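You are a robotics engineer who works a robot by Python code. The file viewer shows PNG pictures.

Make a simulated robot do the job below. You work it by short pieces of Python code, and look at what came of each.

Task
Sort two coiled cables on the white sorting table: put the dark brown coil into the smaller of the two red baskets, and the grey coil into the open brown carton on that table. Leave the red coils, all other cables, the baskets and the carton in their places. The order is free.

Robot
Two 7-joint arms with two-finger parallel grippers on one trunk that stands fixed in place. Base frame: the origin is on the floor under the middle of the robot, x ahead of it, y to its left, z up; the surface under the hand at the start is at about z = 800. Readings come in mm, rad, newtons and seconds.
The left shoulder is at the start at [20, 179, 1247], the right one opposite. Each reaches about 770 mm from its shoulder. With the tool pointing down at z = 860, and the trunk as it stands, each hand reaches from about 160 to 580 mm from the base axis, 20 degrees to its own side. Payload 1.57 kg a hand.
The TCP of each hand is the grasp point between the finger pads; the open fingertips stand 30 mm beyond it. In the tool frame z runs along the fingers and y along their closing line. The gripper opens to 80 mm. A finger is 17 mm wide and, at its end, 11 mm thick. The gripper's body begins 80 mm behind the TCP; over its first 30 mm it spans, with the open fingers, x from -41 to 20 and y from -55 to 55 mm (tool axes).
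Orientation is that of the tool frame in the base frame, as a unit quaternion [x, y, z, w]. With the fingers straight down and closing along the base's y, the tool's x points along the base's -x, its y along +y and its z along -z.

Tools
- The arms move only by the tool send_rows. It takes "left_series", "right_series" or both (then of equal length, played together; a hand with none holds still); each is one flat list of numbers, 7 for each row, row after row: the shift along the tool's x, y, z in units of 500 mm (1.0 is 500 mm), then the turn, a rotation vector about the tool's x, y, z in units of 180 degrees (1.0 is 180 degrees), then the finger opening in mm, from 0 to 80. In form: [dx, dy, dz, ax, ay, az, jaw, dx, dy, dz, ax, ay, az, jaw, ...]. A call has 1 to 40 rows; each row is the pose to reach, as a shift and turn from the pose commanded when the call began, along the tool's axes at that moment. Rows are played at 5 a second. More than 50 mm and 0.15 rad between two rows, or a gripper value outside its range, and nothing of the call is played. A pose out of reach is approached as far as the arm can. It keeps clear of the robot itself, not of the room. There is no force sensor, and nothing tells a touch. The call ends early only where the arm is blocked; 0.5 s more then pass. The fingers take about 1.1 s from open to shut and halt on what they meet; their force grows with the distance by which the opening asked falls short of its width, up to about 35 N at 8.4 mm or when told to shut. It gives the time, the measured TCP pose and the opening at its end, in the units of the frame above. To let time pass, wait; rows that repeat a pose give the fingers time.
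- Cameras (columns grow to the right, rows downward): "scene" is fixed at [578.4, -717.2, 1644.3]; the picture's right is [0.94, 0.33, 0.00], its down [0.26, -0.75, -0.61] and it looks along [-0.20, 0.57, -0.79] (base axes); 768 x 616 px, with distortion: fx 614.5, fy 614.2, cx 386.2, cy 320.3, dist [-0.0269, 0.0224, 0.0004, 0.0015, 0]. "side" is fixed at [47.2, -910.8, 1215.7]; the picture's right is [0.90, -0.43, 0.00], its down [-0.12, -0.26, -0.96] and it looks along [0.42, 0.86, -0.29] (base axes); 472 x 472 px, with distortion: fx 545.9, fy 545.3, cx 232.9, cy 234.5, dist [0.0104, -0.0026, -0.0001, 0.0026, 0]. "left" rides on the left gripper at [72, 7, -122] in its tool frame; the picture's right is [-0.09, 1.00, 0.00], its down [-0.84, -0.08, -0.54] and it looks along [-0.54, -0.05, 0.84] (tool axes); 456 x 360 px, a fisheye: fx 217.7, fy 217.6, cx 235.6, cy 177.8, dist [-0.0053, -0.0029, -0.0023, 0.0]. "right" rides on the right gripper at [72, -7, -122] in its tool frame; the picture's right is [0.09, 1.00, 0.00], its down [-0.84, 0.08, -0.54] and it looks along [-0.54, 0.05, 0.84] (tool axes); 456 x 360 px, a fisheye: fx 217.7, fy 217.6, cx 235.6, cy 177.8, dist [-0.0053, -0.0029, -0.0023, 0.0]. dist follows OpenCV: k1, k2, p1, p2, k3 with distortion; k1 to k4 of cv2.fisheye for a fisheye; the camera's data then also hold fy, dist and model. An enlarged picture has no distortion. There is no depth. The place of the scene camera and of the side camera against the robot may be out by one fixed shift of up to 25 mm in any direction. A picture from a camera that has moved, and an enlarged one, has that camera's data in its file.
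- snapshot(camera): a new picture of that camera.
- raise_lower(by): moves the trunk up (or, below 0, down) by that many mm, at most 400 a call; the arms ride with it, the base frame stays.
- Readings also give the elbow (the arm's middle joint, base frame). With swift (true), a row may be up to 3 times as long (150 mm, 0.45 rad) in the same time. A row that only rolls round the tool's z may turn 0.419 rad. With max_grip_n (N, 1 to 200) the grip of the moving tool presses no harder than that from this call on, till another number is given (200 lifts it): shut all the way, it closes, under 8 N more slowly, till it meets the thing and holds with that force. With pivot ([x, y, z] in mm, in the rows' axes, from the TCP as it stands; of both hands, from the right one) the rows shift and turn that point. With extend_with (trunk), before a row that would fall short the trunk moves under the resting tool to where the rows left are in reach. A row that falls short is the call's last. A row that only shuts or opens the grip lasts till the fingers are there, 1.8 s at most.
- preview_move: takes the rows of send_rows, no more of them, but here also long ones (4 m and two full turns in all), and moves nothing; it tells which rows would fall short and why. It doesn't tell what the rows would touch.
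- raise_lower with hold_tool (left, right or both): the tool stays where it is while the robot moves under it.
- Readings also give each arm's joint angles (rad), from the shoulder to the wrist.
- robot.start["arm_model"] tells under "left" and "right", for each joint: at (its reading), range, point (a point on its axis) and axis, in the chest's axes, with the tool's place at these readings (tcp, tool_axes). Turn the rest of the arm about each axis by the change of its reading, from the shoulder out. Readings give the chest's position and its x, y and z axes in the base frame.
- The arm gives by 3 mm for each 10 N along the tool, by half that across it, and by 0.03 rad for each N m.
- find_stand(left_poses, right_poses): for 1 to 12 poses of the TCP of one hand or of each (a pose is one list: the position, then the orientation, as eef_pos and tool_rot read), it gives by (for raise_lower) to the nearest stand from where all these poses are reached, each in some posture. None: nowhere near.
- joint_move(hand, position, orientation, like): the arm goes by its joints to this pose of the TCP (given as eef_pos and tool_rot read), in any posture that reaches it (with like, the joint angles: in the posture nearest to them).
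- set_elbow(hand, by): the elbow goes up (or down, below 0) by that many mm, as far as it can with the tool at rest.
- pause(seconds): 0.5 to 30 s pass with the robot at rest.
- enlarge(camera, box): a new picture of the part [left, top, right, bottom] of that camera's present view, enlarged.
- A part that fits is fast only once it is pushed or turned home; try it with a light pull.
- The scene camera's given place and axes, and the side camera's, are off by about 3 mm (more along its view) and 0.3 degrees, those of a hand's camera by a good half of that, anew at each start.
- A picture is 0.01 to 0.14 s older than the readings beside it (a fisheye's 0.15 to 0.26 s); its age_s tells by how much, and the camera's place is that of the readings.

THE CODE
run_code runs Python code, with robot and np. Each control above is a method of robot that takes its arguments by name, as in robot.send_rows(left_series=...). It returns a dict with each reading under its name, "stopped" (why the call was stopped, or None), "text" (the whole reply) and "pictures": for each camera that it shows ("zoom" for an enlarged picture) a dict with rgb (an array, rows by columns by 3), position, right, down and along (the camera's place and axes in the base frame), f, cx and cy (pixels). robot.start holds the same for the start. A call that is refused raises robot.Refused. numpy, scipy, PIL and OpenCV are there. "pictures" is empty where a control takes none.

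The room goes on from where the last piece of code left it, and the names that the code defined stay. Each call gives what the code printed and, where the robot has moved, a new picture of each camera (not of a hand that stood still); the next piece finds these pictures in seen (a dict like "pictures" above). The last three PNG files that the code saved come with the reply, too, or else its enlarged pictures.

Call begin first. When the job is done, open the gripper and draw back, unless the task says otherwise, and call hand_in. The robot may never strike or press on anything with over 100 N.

Request:
begin()

```text
The code runs in /workdir/runs/start0.
clock: 0.0
left_eef_pos: [427.6, -15.9, 1226.1]
left_tool_rot: [0.0, 1.0, 0.0, 0.001]
left_opening: 80.0
left_joint angles: [1.829, 0.154, -1.276, 1.232, -1.429, 1.965, -1.997]
left_elbow: [298.9, 200.0, 1328.7]
right_eef_pos: [383.1, -402.5, 1215.2]
right_tool_rot: [0.0, 1.0, 0.0, 0.0]
right_opening: 80.2
right_joint angles: [-0.417, 2.169, 0.466, 1.422, 2.11, -1.627, 0.129]
right_elbow: [116.0, -414.4, 1395.5]
trunk travel left (down, up): [-300.0, 270.0]
chest position: [-0.4, -1.0, 1247.7]
chest axes: [[1.0, 0.0, 0.0], [0.0, 1.0, 0.0], [0.0, 0.0, 1.0]]
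at 0 s; pictures: scene, right, left, side
```

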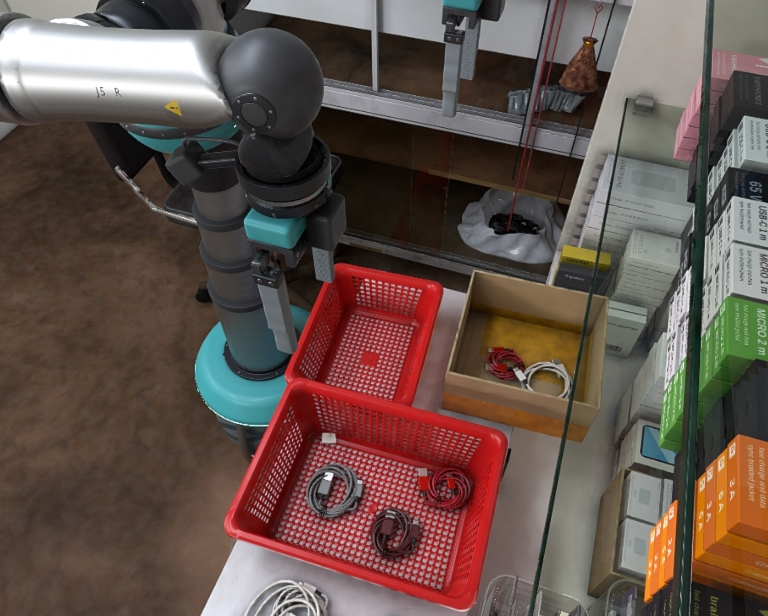

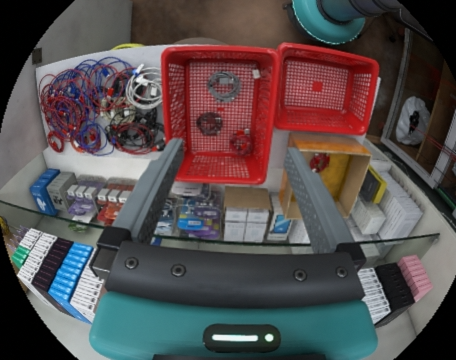

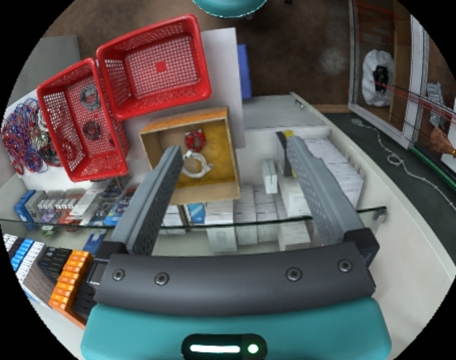

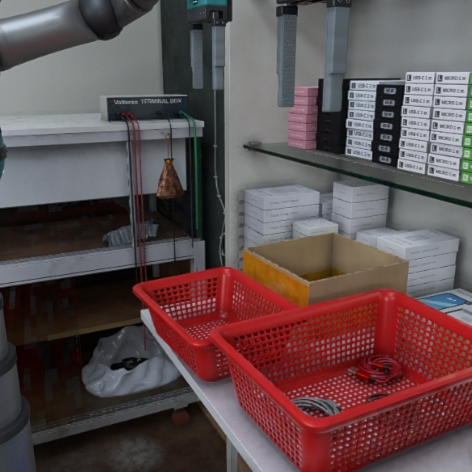

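```python
print(robot.start.keys())
for k,v in robot.start['pictures'].items():
    print(k,{a:b for a,b in v.items() if a!='rgb'})
print(robot.start['arm_model'])
r=robot.enlarge(camera='scene',box=[220,370,520,616])
z1=r['pictures']['zoom']
r=robot.enlarge(camera='right',box=[150,35,290,190])
z2=r['pictures']['zoom']
r=robot.enlarge(camera='scene',box=[270,240,630,450])
z3=r['pictures']['zoom']
print(r['text'])
print({a:b for a,b in z3.items() if a!='rgb'}, z3['rgb'].shape)
```

```text
dict_keys(['stopped', 'text', 'clock', 'left_eef_pos', 'left_tool_rot', 'left_opening', 'left_joint angles', 'left_elbow', 'right_eef_pos', 'right_tool_rot', 'right_opening', 'right_joint angles', 'right_elbow', 'trunk travel left (down, up)', 'chest position', 'chest axes', 'pictures', 'arm_model'])
scene {'position': array([ 578.4, -717.2, 1644.3]), 'right': array([0.9434, 0.3317, 0.    ]), 'down': array([ 0.2632, -0.7486, -0.6085]), 'along': array([-0.2019,  0.5741, -0.7935]), 'f': 614.5, 'cx': 386.2, 'cy': 320.3, 'fy': 614.2, 'dist': array([-0.0269,  0.0224,  0.0004,  0.0015,  0.    ]), 'model': 'radial', 'age_s': 0.09}
right {'position': array([ 309.5, -409. , 1336.4]), 'right': array([-9.170e-02,  9.958e-01, -5.000e-04]), 'down': array([0.8377, 0.0775, 0.5407]), 'along': array([ 0.5384,  0.0492, -0.8413]), 'f': 217.7, 'cx': 235.6, 'cy': 177.8, 'fy': 217.6, 'dist': array([-0.0053, -0.0029, -0.0023,  0.    ]), 'model': 'fisheye', 'age_s': 0.158}
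left {'position': array([ 355.3,  -10.6, 1348.7]), 'right': array([9.260e-02, 9.957e-01, 4.000e-04]), 'down': array([ 0.836, -0.078,  0.543]), 'along': array([ 0.5407, -0.0499, -0.8397]), 'f': 217.7, 'cx': 235.6, 'cy': 177.8, 'fy': 217.6, 'dist': array([-0.0053, -0.0029, -0.0023,  0.    ]), 'model': 'fisheye', 'age_s': 0.239}
side {'position': array([  47.2, -910.8, 1215.7]), 'right': array([ 0.9013, -0.4333,  0.    ]), 'down': array([-0.1242, -0.2584, -0.958 ]), 'along': array([ 0.4151,  0.8634, -0.2867]), 'f': 545.9, 'cx': 232.9, 'cy': 234.5, 'fy': 545.3, 'dist': array([ 0.0104, -0.0026, -0.0001,  0.0026,  0.    ]), 'model': 'radial', 'age_s': 0.083}
{'left': {'at': [1.82858, 0.15324, -1.27549, 1.2322, -1.42873, 1.96489, -1.99596], 'range': [[-1.15192, 2.96706], [-0.40143, 2.56563], [-2.56563, 2.56563], [0.03491, 2.51327], [-2.86234, 2.86234], [-2.00713, 2.00713], [-3.00197, 3.00197]], 'point': [[20.0, 113.2, 0.0], [20.0, 179.2, 0.0], [103.5, 192.5, 22.0], [300.2, 196.9, 82.4], [357.8, 137.5, 119.1], [427.4, -16.2, 189.4], [427.4, -16.2, 134.4]], 'axis': [[0.0, -1.0, 0.0], [-0.2549, 0.0, 0.967], [-0.9557, -0.1526, -0.2519], [0.2868, -0.2877, -0.9138], [-0.3806, 0.8411, -0.3842], [0.9109, 0.4127, 0.001], [-0.0011, -0.0001, 1.0]], 'slides': [False, False, False, False, False, False, False], 'tcp': [427.6, -16.2, -20.6], 'tool_axes': [[-1.0, -0.0002, -0.0011], [-0.0002, 1.0, 0.0001], [0.0011, 0.0001, -1.0]]}, 'right': {'at': [-0.41626, 2.16892, 0.46653, 1.42244, 2.1094, -1.62577, 0.12898], 'range': [[-1.15192, 2.96706], [-0.40143, 2.56563], [-2.56563, 2.56563], [0.03491, 2.51327], [-2.86234, 2.86234], [-2.00713, 2.00713], [-3.00197, 3.00197]], 'point': [[20.0, -113.2, 0.0], [20.0, -179.2, 0.0], [39.9, -251.4, 45.0], [113.7, -412.7, 149.3], [201.2, -425.9, 168.6], [382.2,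 -402.4, 178.7], [382.2, -402.4, 123.7]], 'axis': [[0.0, -1.0, 0.0], [-0.9146, 0.0, 0.4044], [0.2277, -0.8264, 0.5149], [-0.1129, 0.5028, 0.857], [0.9902, 0.1283, 0.0552], [0.1285, -0.9917, 0.0003], [0.0002, -0.0003, -1.0]], 'slides': [False, False, False, False, False, False, False], 'tcp': [382.2, -402.5, -31.3], 'tool_axes': [[-1.0, 0.0002, -0.0002], [0.0002, 1.0, -0.0003], [0.0002, -0.0003, -1.0]]}}
2.13 times; it has an f, cx and cy of its own
{'position': array([ 578.4, -717.2, 1644.3]), 'right': array([0.9434, 0.3317, 0.    ]), 'down': array([ 0.2632, -0.7486, -0.6085]), 'along': array([-0.2019,  0.5741, -0.7935]), 'f': 1307.7, 'cx': 247.9, 'cy': 254.5, 'age_s': 0.09} (614, 768, 3)
at 0 s; pictures: 002_zoom.png, 003_zoom.png, 004_zoom.png
```

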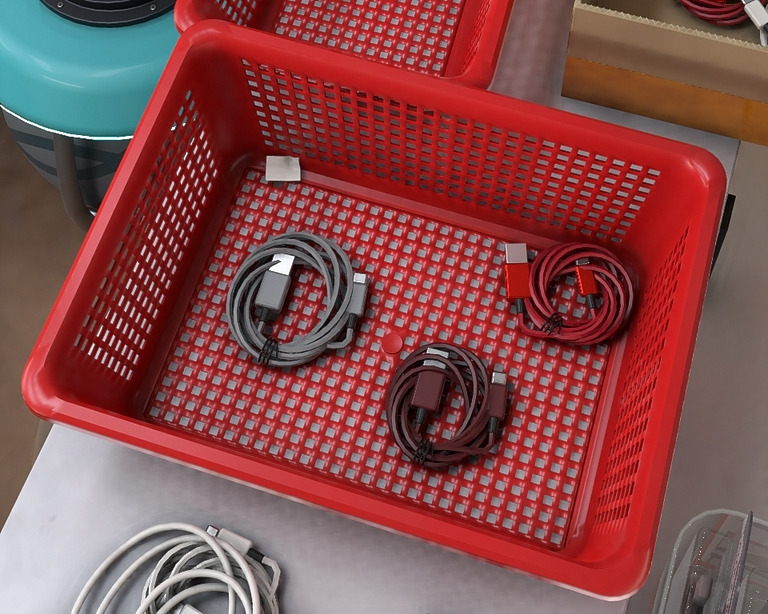

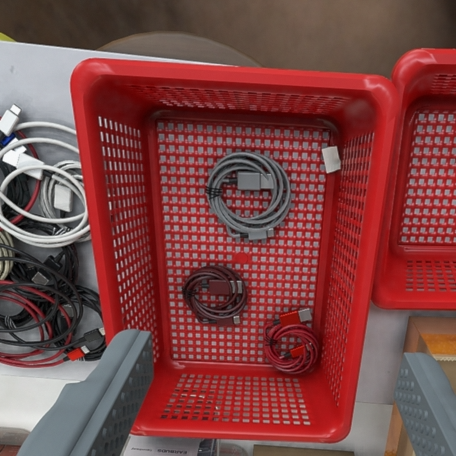

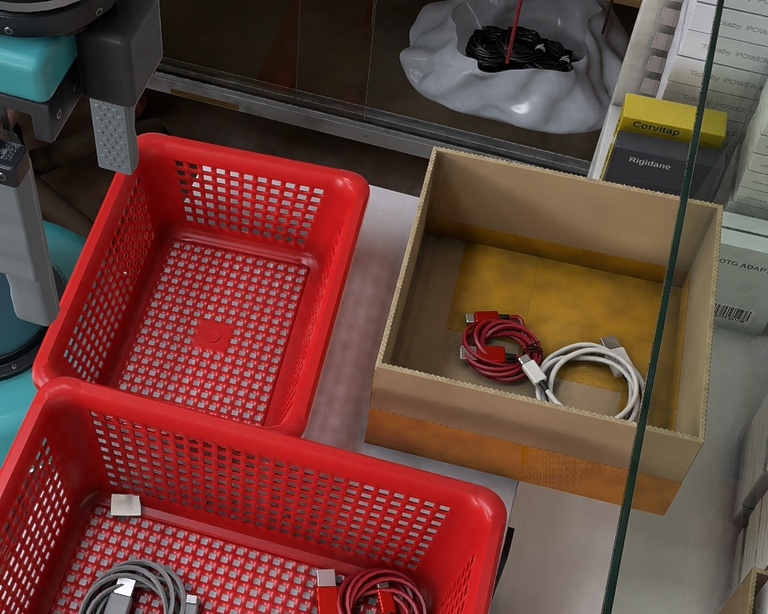

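```python
import cv2
from PIL import Image
from scipy.spatial.transform import Rotation as Rot
S=robot.start['pictures']
def ray(c,u,v):
    fx=c['f'];fy=c.get('fy',fx)
    K=np.array([[fx,0,c['cx']],[0,fy,c['cy']],[0,0,1.]])
    p=np.array([[[u,v]]],float)
    if c.get('model')=='fisheye':
        xd=(u-c['cx'])/fx; yd=(v-c['cy'])/fy
        td=np.hypot(xd,yd); k=c['dist']; t=td
        for _ in range(20):
            t=td/(1+k[0]*t**2+k[1]*t**4+k[2]*t**6+k[3]*t**8)
        s=np.sin(t)/max(td,1e-9)
        d=np.array([xd*s,yd*s,np.cos(t)])
    elif c.get('model')=='radial':
        q=cv2.undistortPoints(p,K,np.array(c['dist']))[0,0]; d=np.array([q[0],q[1],1])
    else:
        d=np.array([(u-c['cx'])/fx,(v-c['cy'])/fy,1])
    w=d[0]*np.array(c['right'])+d[1]*np.array(c['down'])+d[2]*np.array(c['along'])
    return np.array(c['position'],float),w/np.linalg.norm(w)
def onz(c,u,v,z):
    o,d=ray(c,u,v); return o+d*(z-o[2])/d[2]
def tri(*obs):
    A=np.zeros((3,3));b=np.zeros(3);rs=[]
    for c,u,v in obs:
        o,d=ray(c,u,v);M=np.eye(3)-np.outer(d,d);A+=M;b+=M@o;rs.append((o,M))
    p=np.linalg.solve(A,b)
    return p.round(1),[round(float(np.linalg.norm(M@(p-o))),1) for o,M in rs]
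def proj(c,P):
    P=np.array(P,float)-c['position']
    x,y,z=P@c['right'],P@c['down'],P@c['along']
    fx=c['f'];fy=c.get('fy',fx)
    if c.get('model')=='fisheye':
        r=np.hypot(x,y);t=np.arctan2(r,z);k=c['dist']
        td=t*(1+k[0]*t**2+k[1]*t**4+k[2]*t**6+k[3]*t**8)
        return c['cx']+fx*td*x/r,c['cy']+fy*td*y/r
    if c.get('model')=='radial':
        K=np.array([[fx,0,c['cx']],[0,fy,c['cy']],[0,0,1.]])
        q,_=cv2.projectPoints(np.array([[x,y,z]]),np.zeros(3),np.zeros(3),K,np.array(c['dist']))
        return tuple(q[0,0])
    return c['cx']+fx*x/z,c['cy']+fy*y/z
print('centre disc',tri((z1,393,342),(z2,241,258)))
print('grey plug',tri((z1,274,291),(z2,249,181)))
print('brown plug',tri((z1,429,389),(z2,219,287)))
print('red plug',tri((z1,517,281),(z2,289,318)))
print('tag',tri((z1,283,168),(z2,331,159)))
print('small basket disc',tri((z3,212,335),(S['right'],317,87),(S['left'],160,67)))
print('carton red coil',tri((z3,497,348),(S['left'],195,141)))
print('carton corners')
print(tri((z3,436,149),(S['left'],227,107),(S['side'],334,233)))
print(tri((z3,721,206),(S['left'],239,197),(S['side'],408,262)))
print(tri((z3,376,365),(S['left'],139,124),(S['side'],244,248)))
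print(tri((z3,703,442),(S['side'],310,283)))
```

```text
centre disc (array([ 454.4, -430.7,  805. ]), [4.3, 4.3])
grey plug (array([ 381.3, -427.2,  812. ]), [3.9, 3.9])
brown plug (array([ 483.4, -451.6,  813.6]), [4.0, 4.0])
red plug (array([ 510.7, -375.9,  811.4]), [3.9, 3.9])
tag (array([ 356.2, -353.6,  810.2]), [3.8, 3.8])
small basket disc (array([ 362.8, -198.2,  807.9]), [4.1, 2.9, 1.6])
carton red coil (array([ 573.6, -139.5,  814.6]), [1.7, 1.7])
carton corners
(array([523.2, -89.8, 935.4]), [31.3, 81.9, 107.4])
(array([750.7, -62.4, 868.7]), [70.6, 31.4, 93.2])
(array([ 461. , -220.2,  934.1]), [54.0, 8.3, 59.5])
(array([690.7, -88.4, 781.6]), [71.9, 71.9])
at 0 s; pictures: none, as the robot has not moved
```

```python
r=robot.enlarge(camera='left',box=[80,5,290,235]); z4=r['pictures']['zoom']
r=robot.enlarge(camera='side',box=[130,120,472,462]); z5=r['pictures']['zoom']
r=robot.enlarge(camera='right',box=[20,30,200,210]); z6=r['pictures']['zoom']
```

```text
at 0 s; pictures: 005_zoom.png, 006_zoom.png, 007_zoom.png
```

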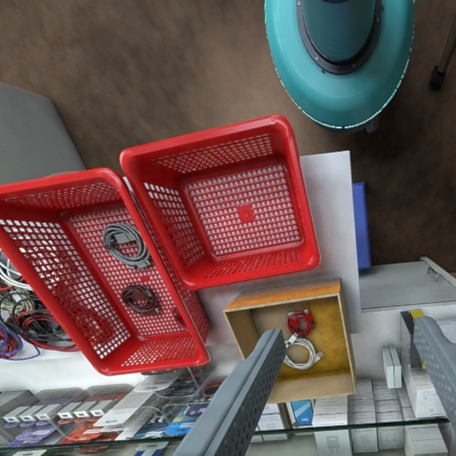

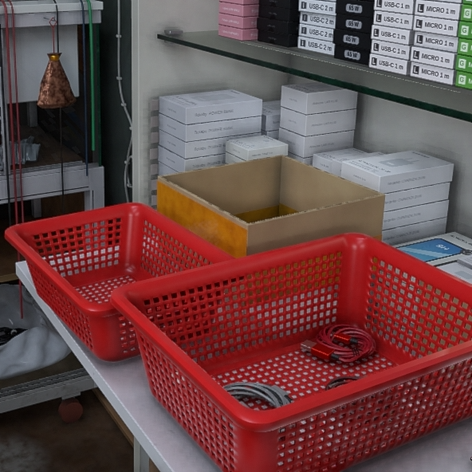

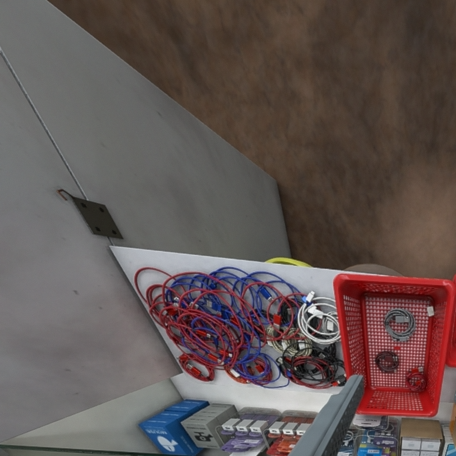

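```python
print('carton')
print(tri((z3,436,149),(z4,339,281),(z5,158,177)))
print(tri((z3,721,206),(z4,355,394),(z5,283,155)))
print(tri((z3,376,365),(z4,224,310),(z5,247,224)))
print(tri((z3,703,442),(z5,384,195)))
print('big basket')
print(tri((z1,200,25),(z2,390,82),(z5,117,291)))
print(tri((z1,720,160),(z2,345,436),(z5,358,236)))
print(tri((z1,30,405),(z2,80,68),(z5,248,421)))
print(onz(z1,640,590,900))
print('small basket')
print(tri((z3,145,137),(z4,285,120),(z5,8,231)))
print(tri((z3,364,178),(z4,316,263),(z5,137,205)))
print(tri((z3,40,375),(z4,124,154)))
print(onz(z4,186,288,880))
# shelf edge: plane intersect
def plane(c,p,q):
    o,d=ray(c,*p);o,e=ray(c,*q);n=np.cross(d,e);return n/np.linalg.norm(n),o
n1,o1=plane(S['scene'],(627,100),(529,614)); n2,o2=plane(S['side'],(245,146),(470,203))
dr=np.cross(n1,n2);dr/=np.linalg.norm(dr)
print(dr,np.linalg.solve(np.array([n1,n2,[0,1,0]]),[n1@o1,n2@o2,-200]))
print(tri((S['scene'],627,98),(S['side'],244,145),(S['left'],386,208)))
```

```text
carton
(array([483.2, -38.4, 896.5]), [9.1, 13.3, 5.6])
(array([703.5, -29.8, 903.2]), [4.8, 4.2, 5.5])
(array([ 499.7, -244.2,  902.3]), [4.2, 3.0, 3.2])
(array([ 718.9, -223.1,  894.4]), [1.6, 1.6])
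big basket
(array([ 299. , -326.9,  897.5]), [6.0, 6.2, 2.2])
(array([ 602.7, -308.5,  891.3]), [4.9, 3.5, 1.7])
(array([ 307.4, -546.5,  894.6]), [5.4, 3.6, 4.9])
[ 616.05856931 -530.85277698  900.        ]
small basket
(array([264.5, -84.9, 877.6]), [6.2, 5.0, 3.8])
(array([442.1, -72.2, 879.1]), [6.9, 4.1, 4.6])
(array([ 280.3, -313.1,  885.1]), [5.0, 5.0])
[ 460.72156053 -311.9813801   880.        ]
[ 0.00219485 -0.99999528  0.0021511 ] [ 657.76177443 -200.         1040.94457508]
(array([ 658.5,  300.6, 1045.2]), [4.4, 4.5, 3.4])
at 0 s; pictures: none, as the robot has not moved
```

```python
state={k:robot.start[k] for k in robot.start if k not in('pictures','arm_model','text')}
def upd(r):
    for k in r:
        if k not in('pictures','text'): state[k]=r[k]
    return r
def pose(h): return np.array(state[h+'_eef_pos'],float),Rot.from_quat(state[h+'_tool_rot'])
DOWN=Rot.from_quat([0,1,0,0])
def ori(yaw=0,tilt=0):
    # yaw about base z (deg); tilt: fingers lean toward base +x (deg)
    return Rot.from_euler('y',-tilt,degrees=True)*Rot.from_euler('z',yaw,degrees=True)*DOWN
jaw={'left':80,'right':80}
def rows(h,wps,step=30,astep=0.12,j=None):
    p0,R0=pose(h);out=[];pp,Rp=p0,R0
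    j=jaw[h] if j is None else j
    for p,R in wps:
        p=np.array(p,float);R=Rp if R is None else R
        rv=(Rp.inv()*R).as_rotvec()
        n=max(1,int(np.ceil(max(np.linalg.norm(p-pp)/step,np.linalg.norm(rv)/astep))))
        for i in range(1,n+1):
            pi=pp+(p-pp)*i/n;Ri=Rp*Rot.from_rotvec(rv*i/n)
            out+=list(R0.inv().apply(pi-p0)/500)+list((R0.inv()*Ri).as_rotvec()/np.pi)+[j]
        pp,Rp=p,R
    return [float(x) for x in out]
def show(h,r):
    p,R=pose(h)
    print(h,p,'quat',np.round(R.as_quat(),3),'open',state[h+'_opening'],'elbow',state[h+'_elbow'],'q',state[h+'_joint angles'],'stopped',r['stopped'],'chest',state['chest position'])
def go(h,wps,step=30,astep=0.12,j=None,**kw):
    if j is not None: jaw[h]=j
    s=rows(h,wps,step,astep)
    r=upd(robot.send_rows(**{h+'_series':s},**kw));show(h,r)
    if r['stopped']: print(r['text'])
    return r
def prev(h,wps,step=45,astep=0.14):
    r=robot.preview_move(**{h+'_series':rows(h,wps,step,astep)});print(r['text']);return r
def grip(h,j,n=1,**kw):
    jaw[h]=j
    r=upd(robot.send_rows(**{h+'_series':[0,0,0,0,0,0,j]*n},**kw));show(h,r);return r
prev('right',[((440,-430,1020),ori())])
prev('left',[((430,-16,1226),ori()),((450,-60,1200),ori())])
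```

```text
every row is in reach
every row is in reach
at 0 s; pictures: scene, side
```

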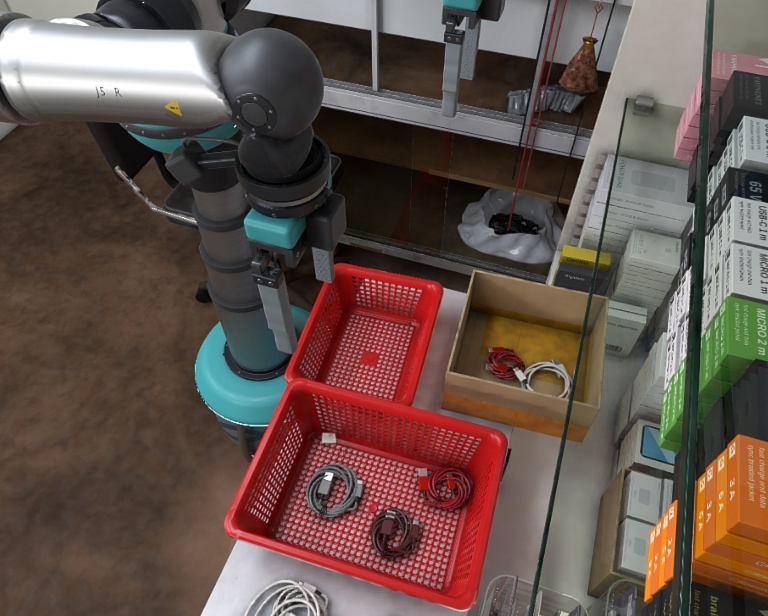

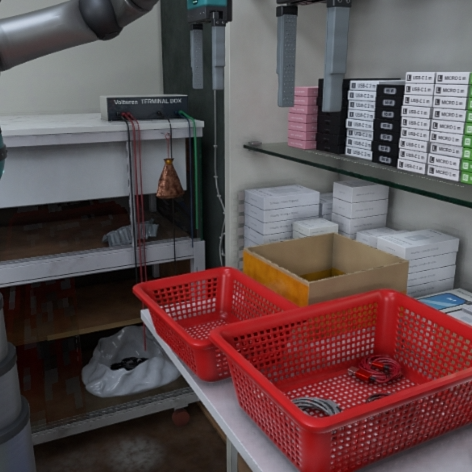

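```python
r=go('right',[((440,-435,1000),ori())])
c1=r['pictures']['right']
def zoom_at(cam,c,P,half):
    u,v=proj(c,P)
    r=robot.enlarge(camera=cam,box=[int(u-half),int(v-half),int(u+half),int(v+half)])
    return r['pictures']['zoom']
g1=zoom_at('right',c1,(385,-425,810),42)
b1=zoom_at('right',c1,(487,-450,810),42)
```

```text
right [ 439.7 -437.2 1000.5] quat [0. 1. 0. 0.] open 80.2 elbow [192.2, -405.5, 1312.8] q [-1.07, 2.199, 0.517, 1.199, 2.119, -1.127, -0.024] stopped None chest [-0.5, -0.9, 1247.7]
Traceback (most recent call last):
  File "code6", line 2, in <module>
    c1=r['pictures']['right']
       ~~~~~~~~~~~~~^^^^^^^^^
KeyError: 'right'
at 2 s; pictures: scene, right, side
```

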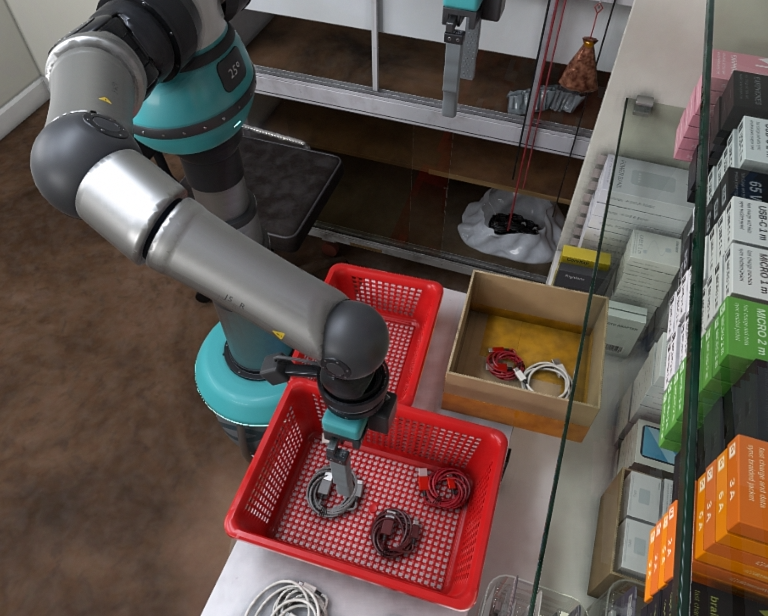

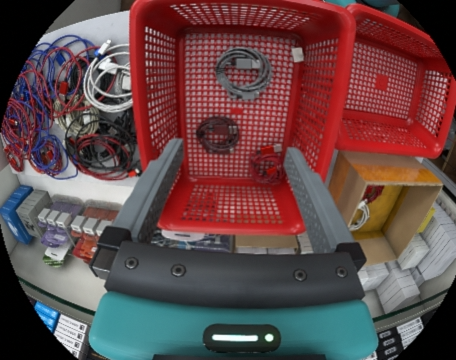

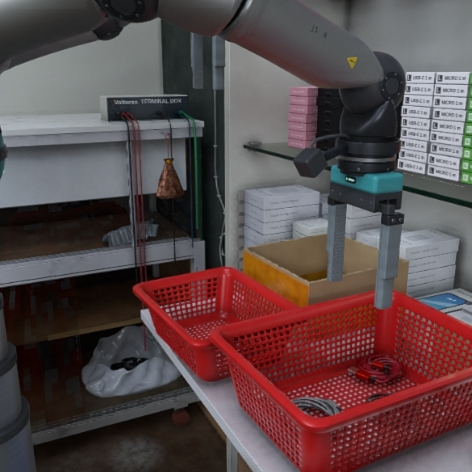

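```python
c1=seen['right']
def zoom_at(cam,c,P,half):
    u,v=proj(c,P)
    r=robot.enlarge(camera=cam,box=[int(u-half),int(v-half),int(u+half),int(v+half)])
    return r['pictures']['zoom']
g1=zoom_at('right',c1,(385,-430,810),42)
b1=zoom_at('right',c1,(487,-455,810),40)
g1s=zoom_at('scene',S['scene'],(487,-450,810),55)
```

```text
at 2 s; pictures: 013_zoom.png, 014_zoom.png, 015_zoom.png
```

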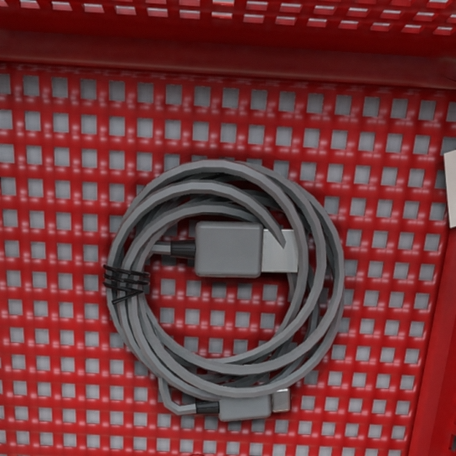

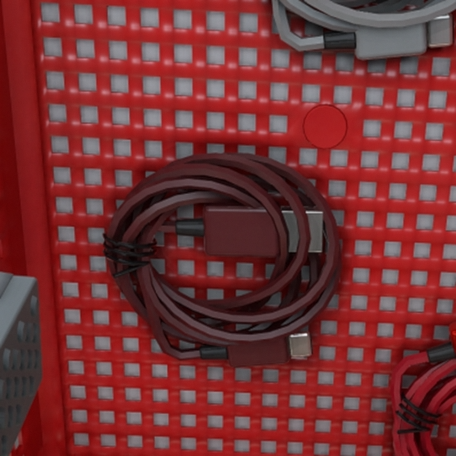

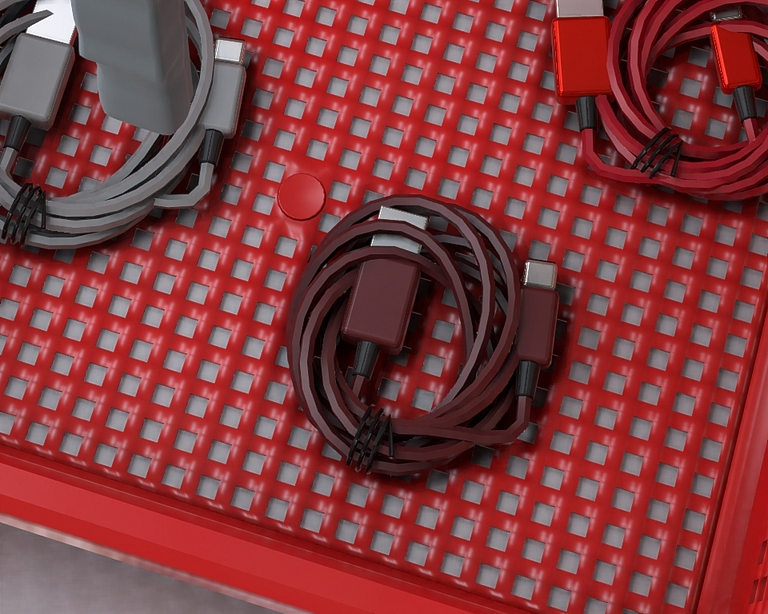

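```python
print('disc',tri((b1,325,126),(z2,241,258)), tri((b1,325,126),(g1s,301,196)), tri((b1,325,126),(z4,0,0))[0] if 0 else '')
print('brown usbA',tri((b1,242,230),(g1s,381,299)))
print('brown tie',tri((b1,128,252),(g1s,372,435)))
print('brown usbC',tri((b1,300,345),(g1s,539,275)))
for z in (805,812):
  print('z',z)
  for n,c,pts in(('grey',g1,[(104,280),(344,280),(220,159),(230,402),(250,421),(228,250)]),('brown',b1,[(104,252),(343,250),(225,154),(240,345),(255,365),(242,230)])):
    print(n,[onz(c,u,v,z).round(1)[:2].tolist() for u,v in pts])
print(onz(b1,325,126,804))
def topdown(c,x0,x1,y0,y1,z,s=4):
    xs=np.arange(x0,x1,1/s);ys=np.arange(y0,y1,1/s)
    X,Y=np.meshgrid(xs,ys,indexing='ij')
    P=np.stack([X,Y,np.full_like(X,z)],-1)-c['position']
    x,y,zz=P@c['right'],P@c['down'],P@c['along']
    fx=c['f'];fy=c.get('fy',fx)
    if c.get('model')=='fisheye':
        r=np.hypot(x,y);t=np.arctan2(r,zz);k=c['dist'];td=t*(1+k[0]*t**2+k[1]*t**4+k[2]*t**6)
        u=c['cx']+fx*td*x/r;v=c['cy']+fy*td*y/r
    else:
        u=c['cx']+fx*x/zz;v=c['cy']+fy*y/zz
    im=cv2.remap(np.ascontiguousarray(c['rgb']),u.astype('f4'),v.astype('f4'),cv2.INTER_CUBIC)
    g=10 if s>=4 else 20
    for xx in range(int(np.ceil(x0/g))*g,int(x1),g):
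        cv2.line(im,(0,int((xx-x0)*s)),(12,int((xx-x0)*s)),(255,255,0),1);cv2.putText(im,str(xx),(13,int((xx-x0)*s)+4),0,.35,(255,255,0),1)
    for yy in range(int(np.ceil(y0/g))*g,int(y1),g):
        cv2.line(im,(int((yy-y0)*s),0),(int((yy-y0)*s),12),(255,255,0),1);cv2.putText(im,str(yy),(int((yy-y0)*s)-18,22),0,.35,(255,255,0),1)
    return im
Image.fromarray(topdown(g1,335,445,-490,-375,812,6)).save('g.png')
Image.fromarray(topdown(b1,435,540,-515,-400,812,6)).save('b.png')
```

```text
disc (array([ 449.5, -433.4,  815.2]), [0.9, 0.9]) (array([ 455.2, -430.6,  804.5]), [3.0, 3.0]) 
brown usbA (array([ 483.8, -451.4,  813.5]), [3.1, 3.1])
brown tie (array([ 492.6, -483.3,  815.6]), [3.1, 3.1])
brown usbC (array([ 518.7, -432.1,  811. ]), [2.8, 2.8])
z 805
grey [[393.4, -470.1], [386.0, -389.9], [356.5, -435.0], [428.0, -423.5], [433.9, -415.4], [380.9, -429.7]]
brown [[495.3, -494.0], [488.3, -424.4], [463.4, -460.1], [521.6, -452.7], [528.0, -447.7], [484.9, -454.1]]
z 812
grey [[392.8, -469.5], [385.6, -391.1], [356.8, -435.2], [426.7, -423.9], [432.4, -416.0], [380.6, -430.0]]
brown [[492.5, -492.8], [485.6, -424.8], [461.3, -459.7], [518.2, -452.5], [524.5, -447.6], [482.4, -453.9]]
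[ 453.40093613 -433.01805935  804.        ]
at 2 s; pictures: g.png, b.png
```

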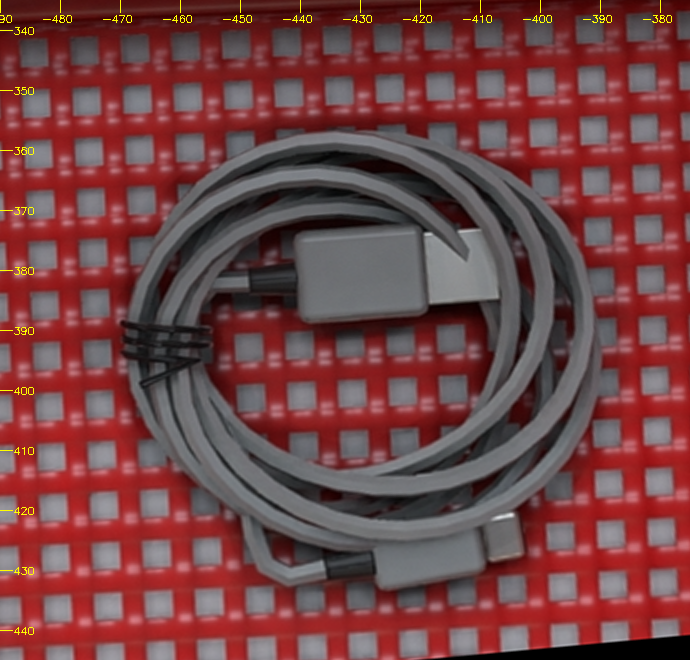

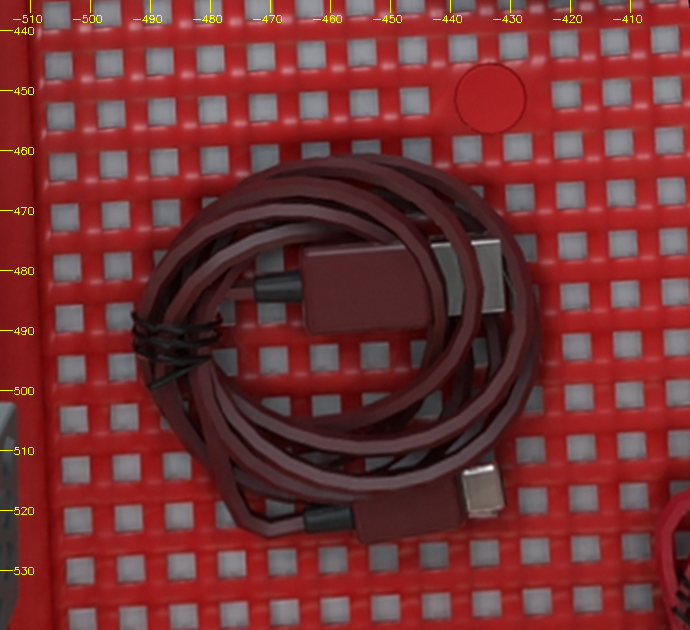

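```python
def P7(p,R): return [float(x) for x in list(p)+list(R.as_quat())]
for name,ps in {'brown':[P7((492,-458,835),ori()),P7((492,-458,980),ori()),P7((362,-198,835),ori())],
 'grey':[P7((400,-460,835),ori()),P7((540,-90,835),ori()),P7((540,-90,980),ori())],
 'grey2':[P7((570,-90,835),ori()),P7((570,-90,980),ori())]}.items():
    print(name,robot.find_stand(right_poses=ps)['text'])
k1=zoom_at('left',S['left'],(600,-135,830),60)
k2=zoom_at('scene',S['scene'],(600,-135,850),95)
Image.fromarray(topdown(k1,480,730,-260,-10,803,3)).save('k1.png')
Image.fromarray(k1['rgb']).save('k1r.png')
Image.fromarray(k2['rgb']).save('k2r.png')
```

```text
brown by: None
grey by: None
grey2 by: None
at 2 s; pictures: scene, side, k1.png, k1r.png, k2r.png
```

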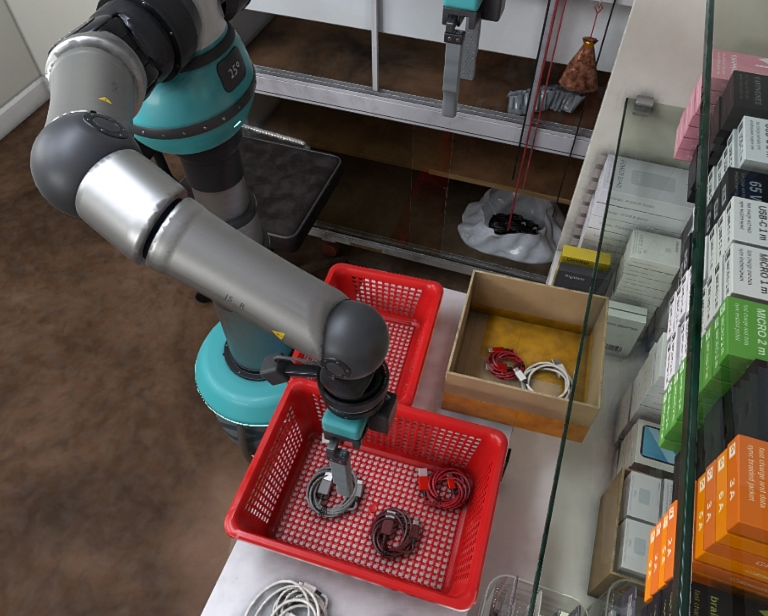

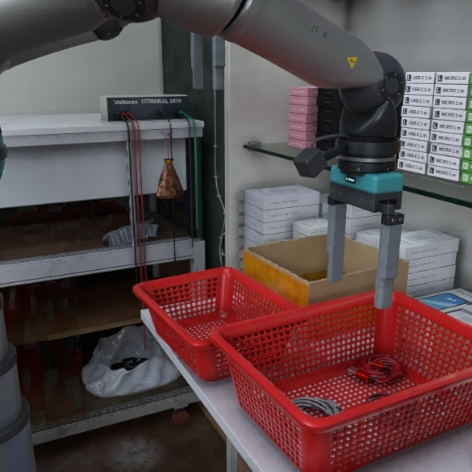

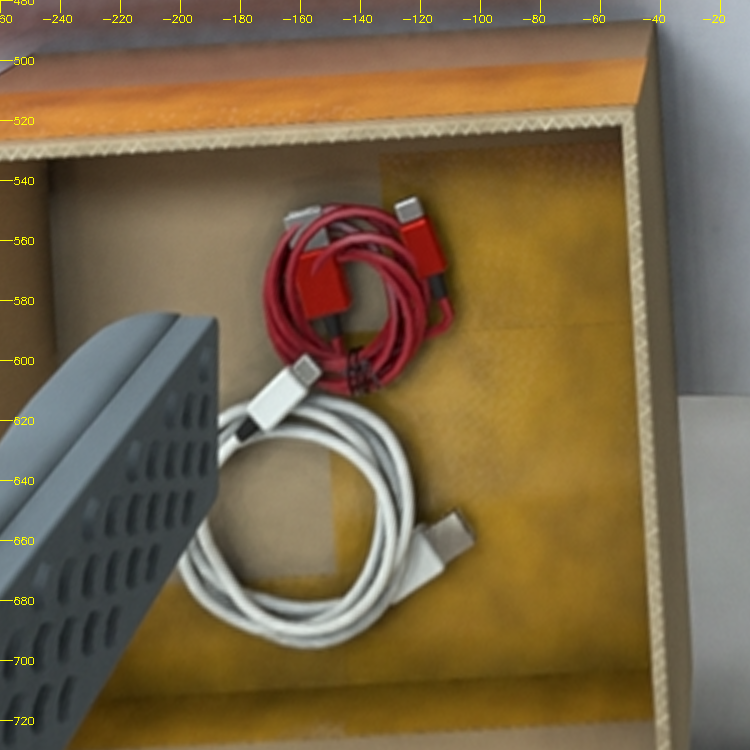

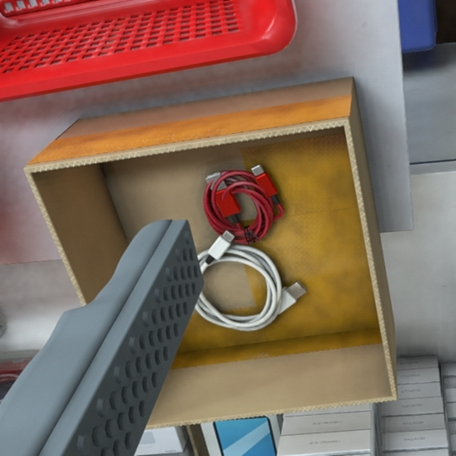

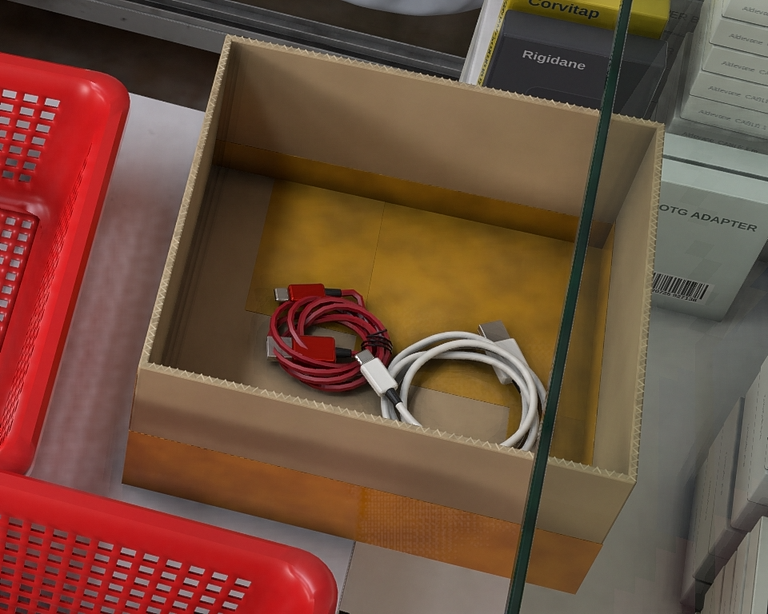

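```python
for p,R in [((440,-437,1000),ori()),((492,-458,835),ori()),((492,-458,835),ori(0,10)),((492,-458,980),ori()),((362,-198,835),ori()),((400,-460,835),ori()),((540,-90,835),ori()),((540,-200,835),ori()),((540,-200,980),ori())]:
    print(p,robot.find_stand(right_poses=[P7(p,R)])['text'])
r=prev('right',[((492,-458,980),ori()),((492,-458,835),ori())])
```

```text
(440, -437, 1000) by: 0.0
(492, -458, 835) by: None
(492, -458, 835) by: -200.0
(492, -458, 980) by: None
(362, -198, 835) by: 0.0
(400, -460, 835) by: -200.0
(540, -90, 835) by: -200.0
(540, -200, 835) by: -200.0
(540, -200, 980) by: 0.0
right hand would fall short: row 2, 3, 4, 5, 6 (row 2: joint 1 at its end (1 is at the shoulder); short by 24.0 mm and 0.0 rad; the last pose is in reach with the trunk moved by -100.0 mm; with extend_with the robot looks for a place from which the rows are in reach)
at 2 s; pictures: scene, side
```

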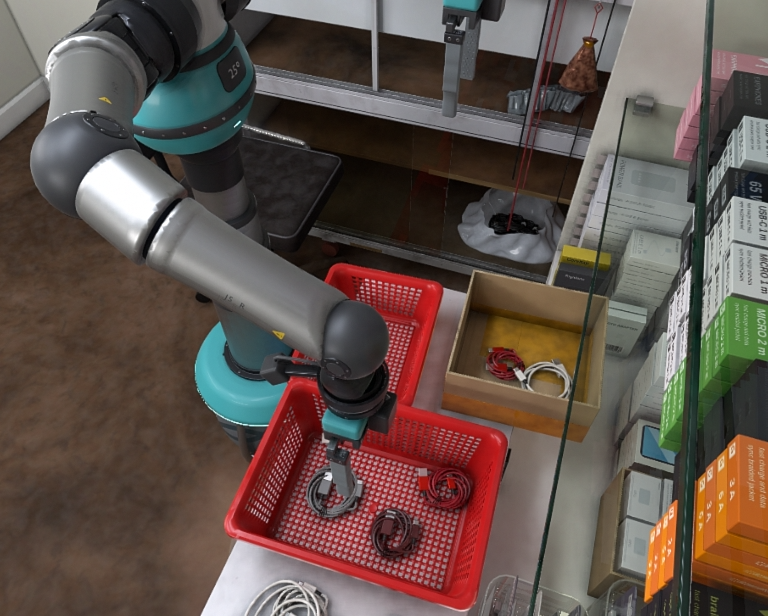

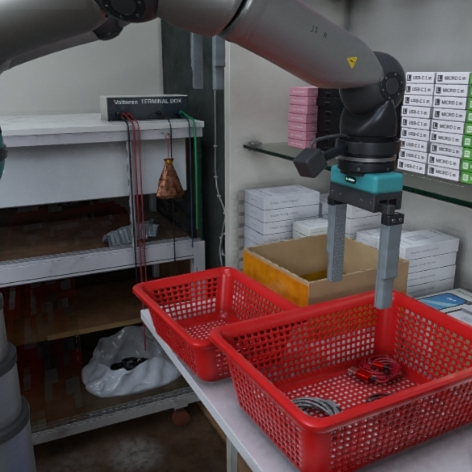

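```python
from scipy.optimize import least_squares
AM=robot.start['arm_model']
def fk(h,q,cz):
    m=AM[h];R=Rot.identity();t=np.zeros(3);pts=[]
    for i in range(7):
        a=np.array(m['axis'][i]);a=a/np.linalg.norm(a);p=np.array(m['point'][i])
        pts.append(R.apply(p)+t+[0,0,cz])
        Ri=Rot.from_rotvec(a*(q[i]-m['at'][i]));ti=p-Ri.apply(p)
        t=R.apply(ti)+t;R=R*Ri
    return R.apply(m['tcp'])+t+[0,0,cz],R*Rot.from_matrix(np.array(m['tool_axes']).T),pts
print(fk('right',state['right_joint angles'],1247.7)[0])
def ik(h,p,R,cz,q0,w=0.02):
    rg=np.array(AM[h]['range'])
    def f(q):
        a,B,_=fk(h,q,cz)
        return np.r_[(a-p)/10,(B.inv()*R).as_rotvec()*20,w*(q-q0)]
    s=least_squares(f,np.clip(q0,rg[:,0]+.01,rg[:,1]-.01),bounds=(rg[:,0],rg[:,1]))
    a,B,pts=fk(h,s.x,cz)
    return s.x,np.linalg.norm(a-p),pts[3]
q0=np.array(state['right_joint angles'])
for cz in (1147,1087,1047):
  for p,R in [((492,-458,835),ori(0,10)),((492,-458,960),ori(0,10)),((362,-198,960),ori(0,10)),((362,-198,835),ori(0,10)),((400,-460,835),ori()),((540,-200,835),ori(0,0)),((540,-200,970),ori(0,0))]:
    q,e,el=ik('right',np.array(p),R,cz,q0);print(cz,p,q.round(2),round(e,1),el.round())
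```

```text
[ 440.30532026 -437.09144987 1001.66501157]
1147 (492, -458, 835) [-1.15  2.46  0.01  1.12  2.86 -0.61 -0.44] 15.1 [ 239. -361. 1213.]
1147 (492, -458, 960) [-1.05  2.23  0.6   1.01  2.17 -1.14 -0.14] 0.0 [ 197. -400. 1222.]
1147 (362, -198, 960) [-0.72  2.3   0.6   2.19  1.72 -0.99  1.09] 0.0 [ 173. -386. 1287.]
1147 (362, -198, 835) [-1.15  2.32  0.63  2.12  1.28 -0.84  1.33] 0.0 [ 222. -381. 1212.]
1147 (400, -460, 835) [-1.15  2.09  0.47  1.28  2.06 -0.96 -0.04] 0.0 [ 173. -425. 1188.]
1147 (540, -200, 835) [-1.15  2.57  0.56  1.48  2.07 -0.71  0.55] 54.3 [ 260. -325. 1228.]
1147 (540, -200, 970) [-1.15  2.57  0.93  1.25  2.03 -1.23  0.5 ] 18.7 [ 261. -319. 1236.]
1087 (492, -458, 835) [-1.15  2.3   0.41  1.    2.38 -0.93 -0.22] 0.0 [ 216. -388. 1146.]
1087 (492, -458, 960) [-0.94  2.26  0.6   0.96  2.17 -1.28 -0.16] 0.0 [ 194. -394. 1184.]
1087 (362, -198, 960) [-0.52  2.34  0.57  2.15  1.95 -1.05  0.95] 0.0 [ 147. -377. 1262.]
1087 (362, -198, 835) [-0.99  2.26  0.68  2.18  1.46 -0.96  1.22] 0.0 [ 197. -393. 1178.]
1087 (400, -460, 835) [-0.94  2.06  0.44  1.34  2.01 -1.12 -0.01] 0.0 [ 153. -431. 1152.]
1087 (540, -200, 835) [-1.15  2.57  0.71  1.38  2.07 -0.94  0.52] 32.7 [ 261. -322. 1171.]
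1087 (540, -200, 970) [-1.15  2.57  1.12  1.16  1.97 -1.44  0.49] 15.4 [ 261. -316. 1181.]
1047 (492, -458, 835) [-1.11  2.23  0.6   1.01  2.17 -1.08 -0.14] 0.0 [ 201. -400. 1111.]
1047 (492, -458, 960) [-0.9   2.3   0.61  0.88  2.19 -1.38 -0.19] 0.0 [ 195. -386. 1157.]
1047 (362, -198, 960) [-0.43  2.36  0.59  2.1   2.07 -1.13  0.87] 0.0 [ 132. -373. 1236.]
1047 (362, -198, 835) [-0.82  2.28  0.63  2.2   1.61 -0.98  1.14] 0.0 [ 183. -390. 1169.]
1047 (400, -460, 835) [-0.83  2.05  0.43  1.35  2.   -1.22 -0.01] 0.0 [ 143. -433. 1125.]
1047 (540, -200, 835) [-1.15  2.57  0.82  1.31  2.06 -1.1   0.51] 23.7 [ 261. -320. 1133.]
1047 (540, -200, 970) [-1.15  2.57  1.25  1.11  1.91 -1.57  0.49] 16.5 [ 260. -315. 1144.]
at 2 s; pictures: none, as the robot has not moved
```

```python
rg=np.array(AM['right']['range'])
def ikm(h,p,R,cz,q0,wm=0.25):
    rg=np.array(AM[h]['range']);mid=rg.mean(1);hw=(rg[:,1]-rg[:,0])/2
    def f(q):
        a,B,_=fk(h,q,cz)
        return np.r_[(a-p)/2,(B.inv()*R).as_rotvec()*100,wm*((q-mid)/hw)**3]
    s=least_squares(f,np.clip(q0,rg[:,0]+.01,rg[:,1]-.01),bounds=(rg[:,0],rg[:,1]),max_nfev=60)
    a,B,pts=fk(h,s.x,cz)
    return s.x,np.linalg.norm(a-p),pts[3],np.minimum(s.x-rg[:,0],rg[:,1]-s.x).min()
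rng=np.random.default_rng(0)
sols=[]
for i in range(14):
    q,e,el,mg=ikm('right',np.array((440,-437,1000)),ori(0,10),1147,rng.uniform(rg[:,0],rg[:,1]))
    if e<1 and not any(np.abs(q-s).max()<.2 for s in sols):
        sols.append(q);print(q.round(2),el.round(),round(mg,2))
```

```text
[ 2.16  0.06  2.17  1.39 -2.16 -1.09 -1.17] [ 269. -219. 1295.] 0.39
[ 1.93 -0.05  1.85  1.39 -1.81 -1.34 -1.29] [ 296. -192. 1243.] 0.35
[-0.58  2.38 -0.02  1.39 -0.65  0.94  2.97] [ 159. -381. 1307.] 0.03
[-1.15  1.9   1.21  1.4  -1.47  1.46 -3.  ] [ 134. -446. 1187.] 0.0
[ 1.74  1.25 -1.58  1.39 -1.57  1.55 -3.  ] [ 137. -447. 1166.] 0.0
[ 1.05  1.1  -0.56  1.39  1.2  -1.86  0.08] [ 157. -432. 1095.] 0.15
[ 1.2   1.18 -0.83  1.39  1.33 -1.76  0.12] [ 148. -440. 1117.] 0.25
[-0.69  2.08  0.46  1.39  2.   -1.2   0.06] [ 137. -428. 1248.] 0.46
at 2 s; pictures: none, as the robot has not moved
```

```python
path=[((440,-437,1000),ori(0,10)),((492,-458,960),ori(0,10)),((492,-458,835),ori(0,10)),((492,-458,960),ori(0,10)),((362,-198,960),ori(0,10)),((362,-198,835),ori(0,10)),((400,-460,960),ori()),((400,-460,835),ori()),((400,-460,970),ori()),((540,-200,970),ori()),((540,-200,835),ori()),((530,-90,835),ori())]
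for cz in (1147,1087):
 for s in (sols[0],sols[6]):
  q=s;print('--',cz)
  for p,R in path:
    q,e,el,mg=ikm('right',np.array(p),R,cz,q);print(p,q.round(2),round(e,1),el.round(),round(mg,2))
```

```text
-- 1147
(440, -437, 1000) [ 2.01 -0.02  1.96  1.39 -1.91 -1.26 -1.26] 0.0 [ 289. -198. 1261.] 0.38
(492, -458, 960) [ 1.74  0.1   1.79  1.01 -1.68 -1.38 -1.1 ] 0.0 [ 304. -235. 1188.] 0.5
(492, -458, 835) [ 1.36  0.12  1.63  0.91 -1.27 -1.33 -1.08] 0.0 [ 299. -242. 1087.] 0.52
(492, -458, 960) [ 1.61  0.08  1.56  1.01 -1.45 -1.52 -1.1 ] 0.0 [ 308. -232. 1159.] 0.49
(362, -198, 960) [ 2.44 -0.4   2.57  2.13 -1.89 -0.86 -1.26] 24.1 [ 215.  -80. 1341.] 0.0
(362, -198, 835) [ 2.02 -0.4   2.57  2.06 -1.41 -0.79 -1.59] 22.6 [ 277.  -80. 1246.] 0.0
(400, -460, 960) [ 1.89  0.04  1.93  1.35 -1.98 -1.3  -1.27] 0.0 [ 298. -217. 1230.] 0.44
(400, -460, 835) [ 1.48  0.03  1.81  1.28 -1.55 -1.32 -1.32] 0.0 [ 308. -215. 1113.] 0.43
(400, -460, 970) [ 1.75 -0.    1.7   1.34 -1.78 -1.49 -1.32] 0.0 [ 307. -207. 1196.] 0.4
(540, -200, 970) [ 1.83 -0.39  2.01  0.97 -1.96 -1.43 -0.51] 0.0 [ 293.  -93. 1206.] 0.01
(540, -200, 835) [ 1.49 -0.37  1.84  0.89 -1.7  -1.29 -0.51] 0.0 [ 300.  -99. 1116.] 0.03
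(530, -90, 835) [ 1.72 -0.4   2.57  0.84 -2.39 -1.06 -0.14] 3.6 [ 295.  -80. 1163.] 0.0
-- 1147
(440, -437, 1000) [ 1.65  1.25 -1.47  1.39  1.54 -1.58  0.14] 0.0 [ 138. -447. 1159.] 0.43
(492, -458, 960) [ 1.56  1.05 -1.46  1.01  1.52 -1.47 -0.04] 0.0 [ 189. -418. 1147.] 0.53
(492, -458, 835) [ 1.18  0.98 -1.26  0.91  1.43 -1.25 -0.09] 0.0 [ 194. -406. 1085.] 0.75
(492, -458, 960) [ 1.5   1.05 -1.36  1.01  1.47 -1.5  -0.05] 0.0 [ 190. -418. 1141.] 0.5
(362, -198, 960) [ 1.7   1.09 -1.64  2.19  1.49 -1.49  1.11] 0.0 [ 178. -425. 1165.] 0.32
(362, -198, 835) [ 1.18  1.06 -1.51  2.12  1.11 -1.36  1.1 ] 0.0 [ 176. -419. 1085.] 0.39
(400, -460, 960) [ 1.63  1.28 -1.57  1.35  1.58 -1.63  0.07] 0.0 [ 130. -450. 1154.] 0.38
(400, -460, 835) [ 1.18  1.23 -1.39  1.28  1.5  -1.36  0.05] 0.0 [ 137. -444. 1104.] 0.65
(400, -460, 970) [ 1.67  1.28 -1.59  1.34  1.58 -1.65  0.07] 0.0 [ 131. -450. 1158.] 0.36
(540, -200, 970) [ 1.68  0.5  -1.67  0.97  1.67 -1.59  0.47] 0.0 [ 287. -295. 1173.] 0.42
(540, -200, 835) [ 1.35  0.46 -1.51  0.89  1.44 -1.42  0.43] 0.0 [ 287. -284. 1089.] 0.59
(530, -90, 835) [ 1.36  0.27 -1.54  0.91  1.43 -1.43  0.65] 0.0 [ 302. -229. 1088.] 0.58
-- 1087
(440, -437, 1000) [ 2.01 -0.05  1.77  1.32 -1.88 -1.46 -1.23] 0.0 [ 286. -193. 1207.] 0.35
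(492, -458, 960) [ 1.8   0.11  1.67  0.96 -1.68 -1.52 -1.06] 0.0 [ 300. -238. 1150.] 0.49
(492, -458, 835) [ 1.5   0.09  1.64  1.   -1.39 -1.4  -1.11] 0.0 [ 307. -234. 1066.] 0.49
(492, -458, 960) [ 1.76  0.1   1.59  0.96 -1.6  -1.56 -1.06] 0.0 [ 302. -237. 1141.] 0.44
(362, -198, 960) [ 2.62 -0.4   2.57  2.09 -2.13 -0.94 -1.06] 23.4 [ 178.  -80. 1312.] 0.0
(362, -198, 835) [ 2.23 -0.4   2.57  2.12 -1.62 -0.81 -1.46] 23.8 [ 251.  -80. 1236.] 0.0
(400, -460, 960) [ 2.02  0.04  1.89  1.3  -2.1  -1.39 -1.22] 0.0 [ 285. -218. 1204.] 0.44
(400, -460, 835) [ 1.63  0.01  1.81  1.34 -1.69 -1.36 -1.33] 0.0 [ 311. -211. 1099.] 0.41
(400, -460, 970) [ 1.89  0.01  1.68  1.29 -1.91 -1.55 -1.28] 0.0 [ 297. -210. 1175.] 0.41
(540, -200, 970) [ 1.9  -0.37  1.93  0.9  -1.96 -1.58 -0.48] 0.0 [ 290.  -99. 1168.] 0.03
(540, -200, 835) [ 1.65 -0.4   1.94  0.97 -1.83 -1.34 -0.53] 0.0 [ 299.  -91. 1099.] 0.0
(530, -90, 835) [ 1.84 -0.4   2.57  0.86 -2.4  -1.18 -0.14] 7.3 [ 291.  -80. 1136.] 0.0
-- 1087
(440, -437, 1000) [ 1.53  1.17 -1.07  1.32  1.41 -1.84  0.11] 0.0 [ 157. -437. 1095.] 0.17
(492, -458, 960) [ 1.69  1.02 -1.45  0.96  1.5  -1.61 -0.06] 0.0 [ 195. -412. 1111.] 0.39
(492, -458, 835) [ 1.34  1.04 -1.34  1.    1.46 -1.36 -0.05] 0.0 [ 189. -416. 1054.] 0.64
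(492, -458, 960) [ 1.7   1.02 -1.48  0.96  1.52 -1.6  -0.06] 0.0 [ 195. -412. 1113.] 0.4
(362, -198, 960) [ 1.91  1.07 -1.67  2.15  1.66 -1.56  1.08] 0.0 [ 176. -421. 1140.] 0.36
(362, -198, 835) [ 1.43  1.09 -1.58  2.18  1.28 -1.42  1.12] 0.0 [ 179. -424. 1064.] 0.33
(400, -460, 960) [ 1.87  1.25 -1.69  1.3   1.62 -1.76  0.06] 0.0 [ 135. -446. 1119.] 0.25
(400, -460, 835) [ 1.37  1.27 -1.44  1.34  1.53 -1.49  0.07] 0.0 [ 131. -449. 1068.] 0.52
(400, -460, 970) [ 1.91  1.24 -1.71  1.29  1.63 -1.77  0.05] 0.0 [ 136. -445. 1124.] 0.23
(540, -200, 970) [ 1.81  0.47 -1.72  0.9   1.76 -1.67  0.43] 0.0 [ 286. -286. 1147.] 0.33
(540, -200, 835) [ 1.5   0.5  -1.59  0.97  1.55 -1.49  0.47] 0.0 [ 288. -295. 1067.] 0.52
(530, -90, 835) [ 1.51  0.3  -1.61  0.99  1.55 -1.49  0.69] 0.0 [ 306. -239. 1068.] 0.52
at 2 s; pictures: none, as the robot has not moved
```

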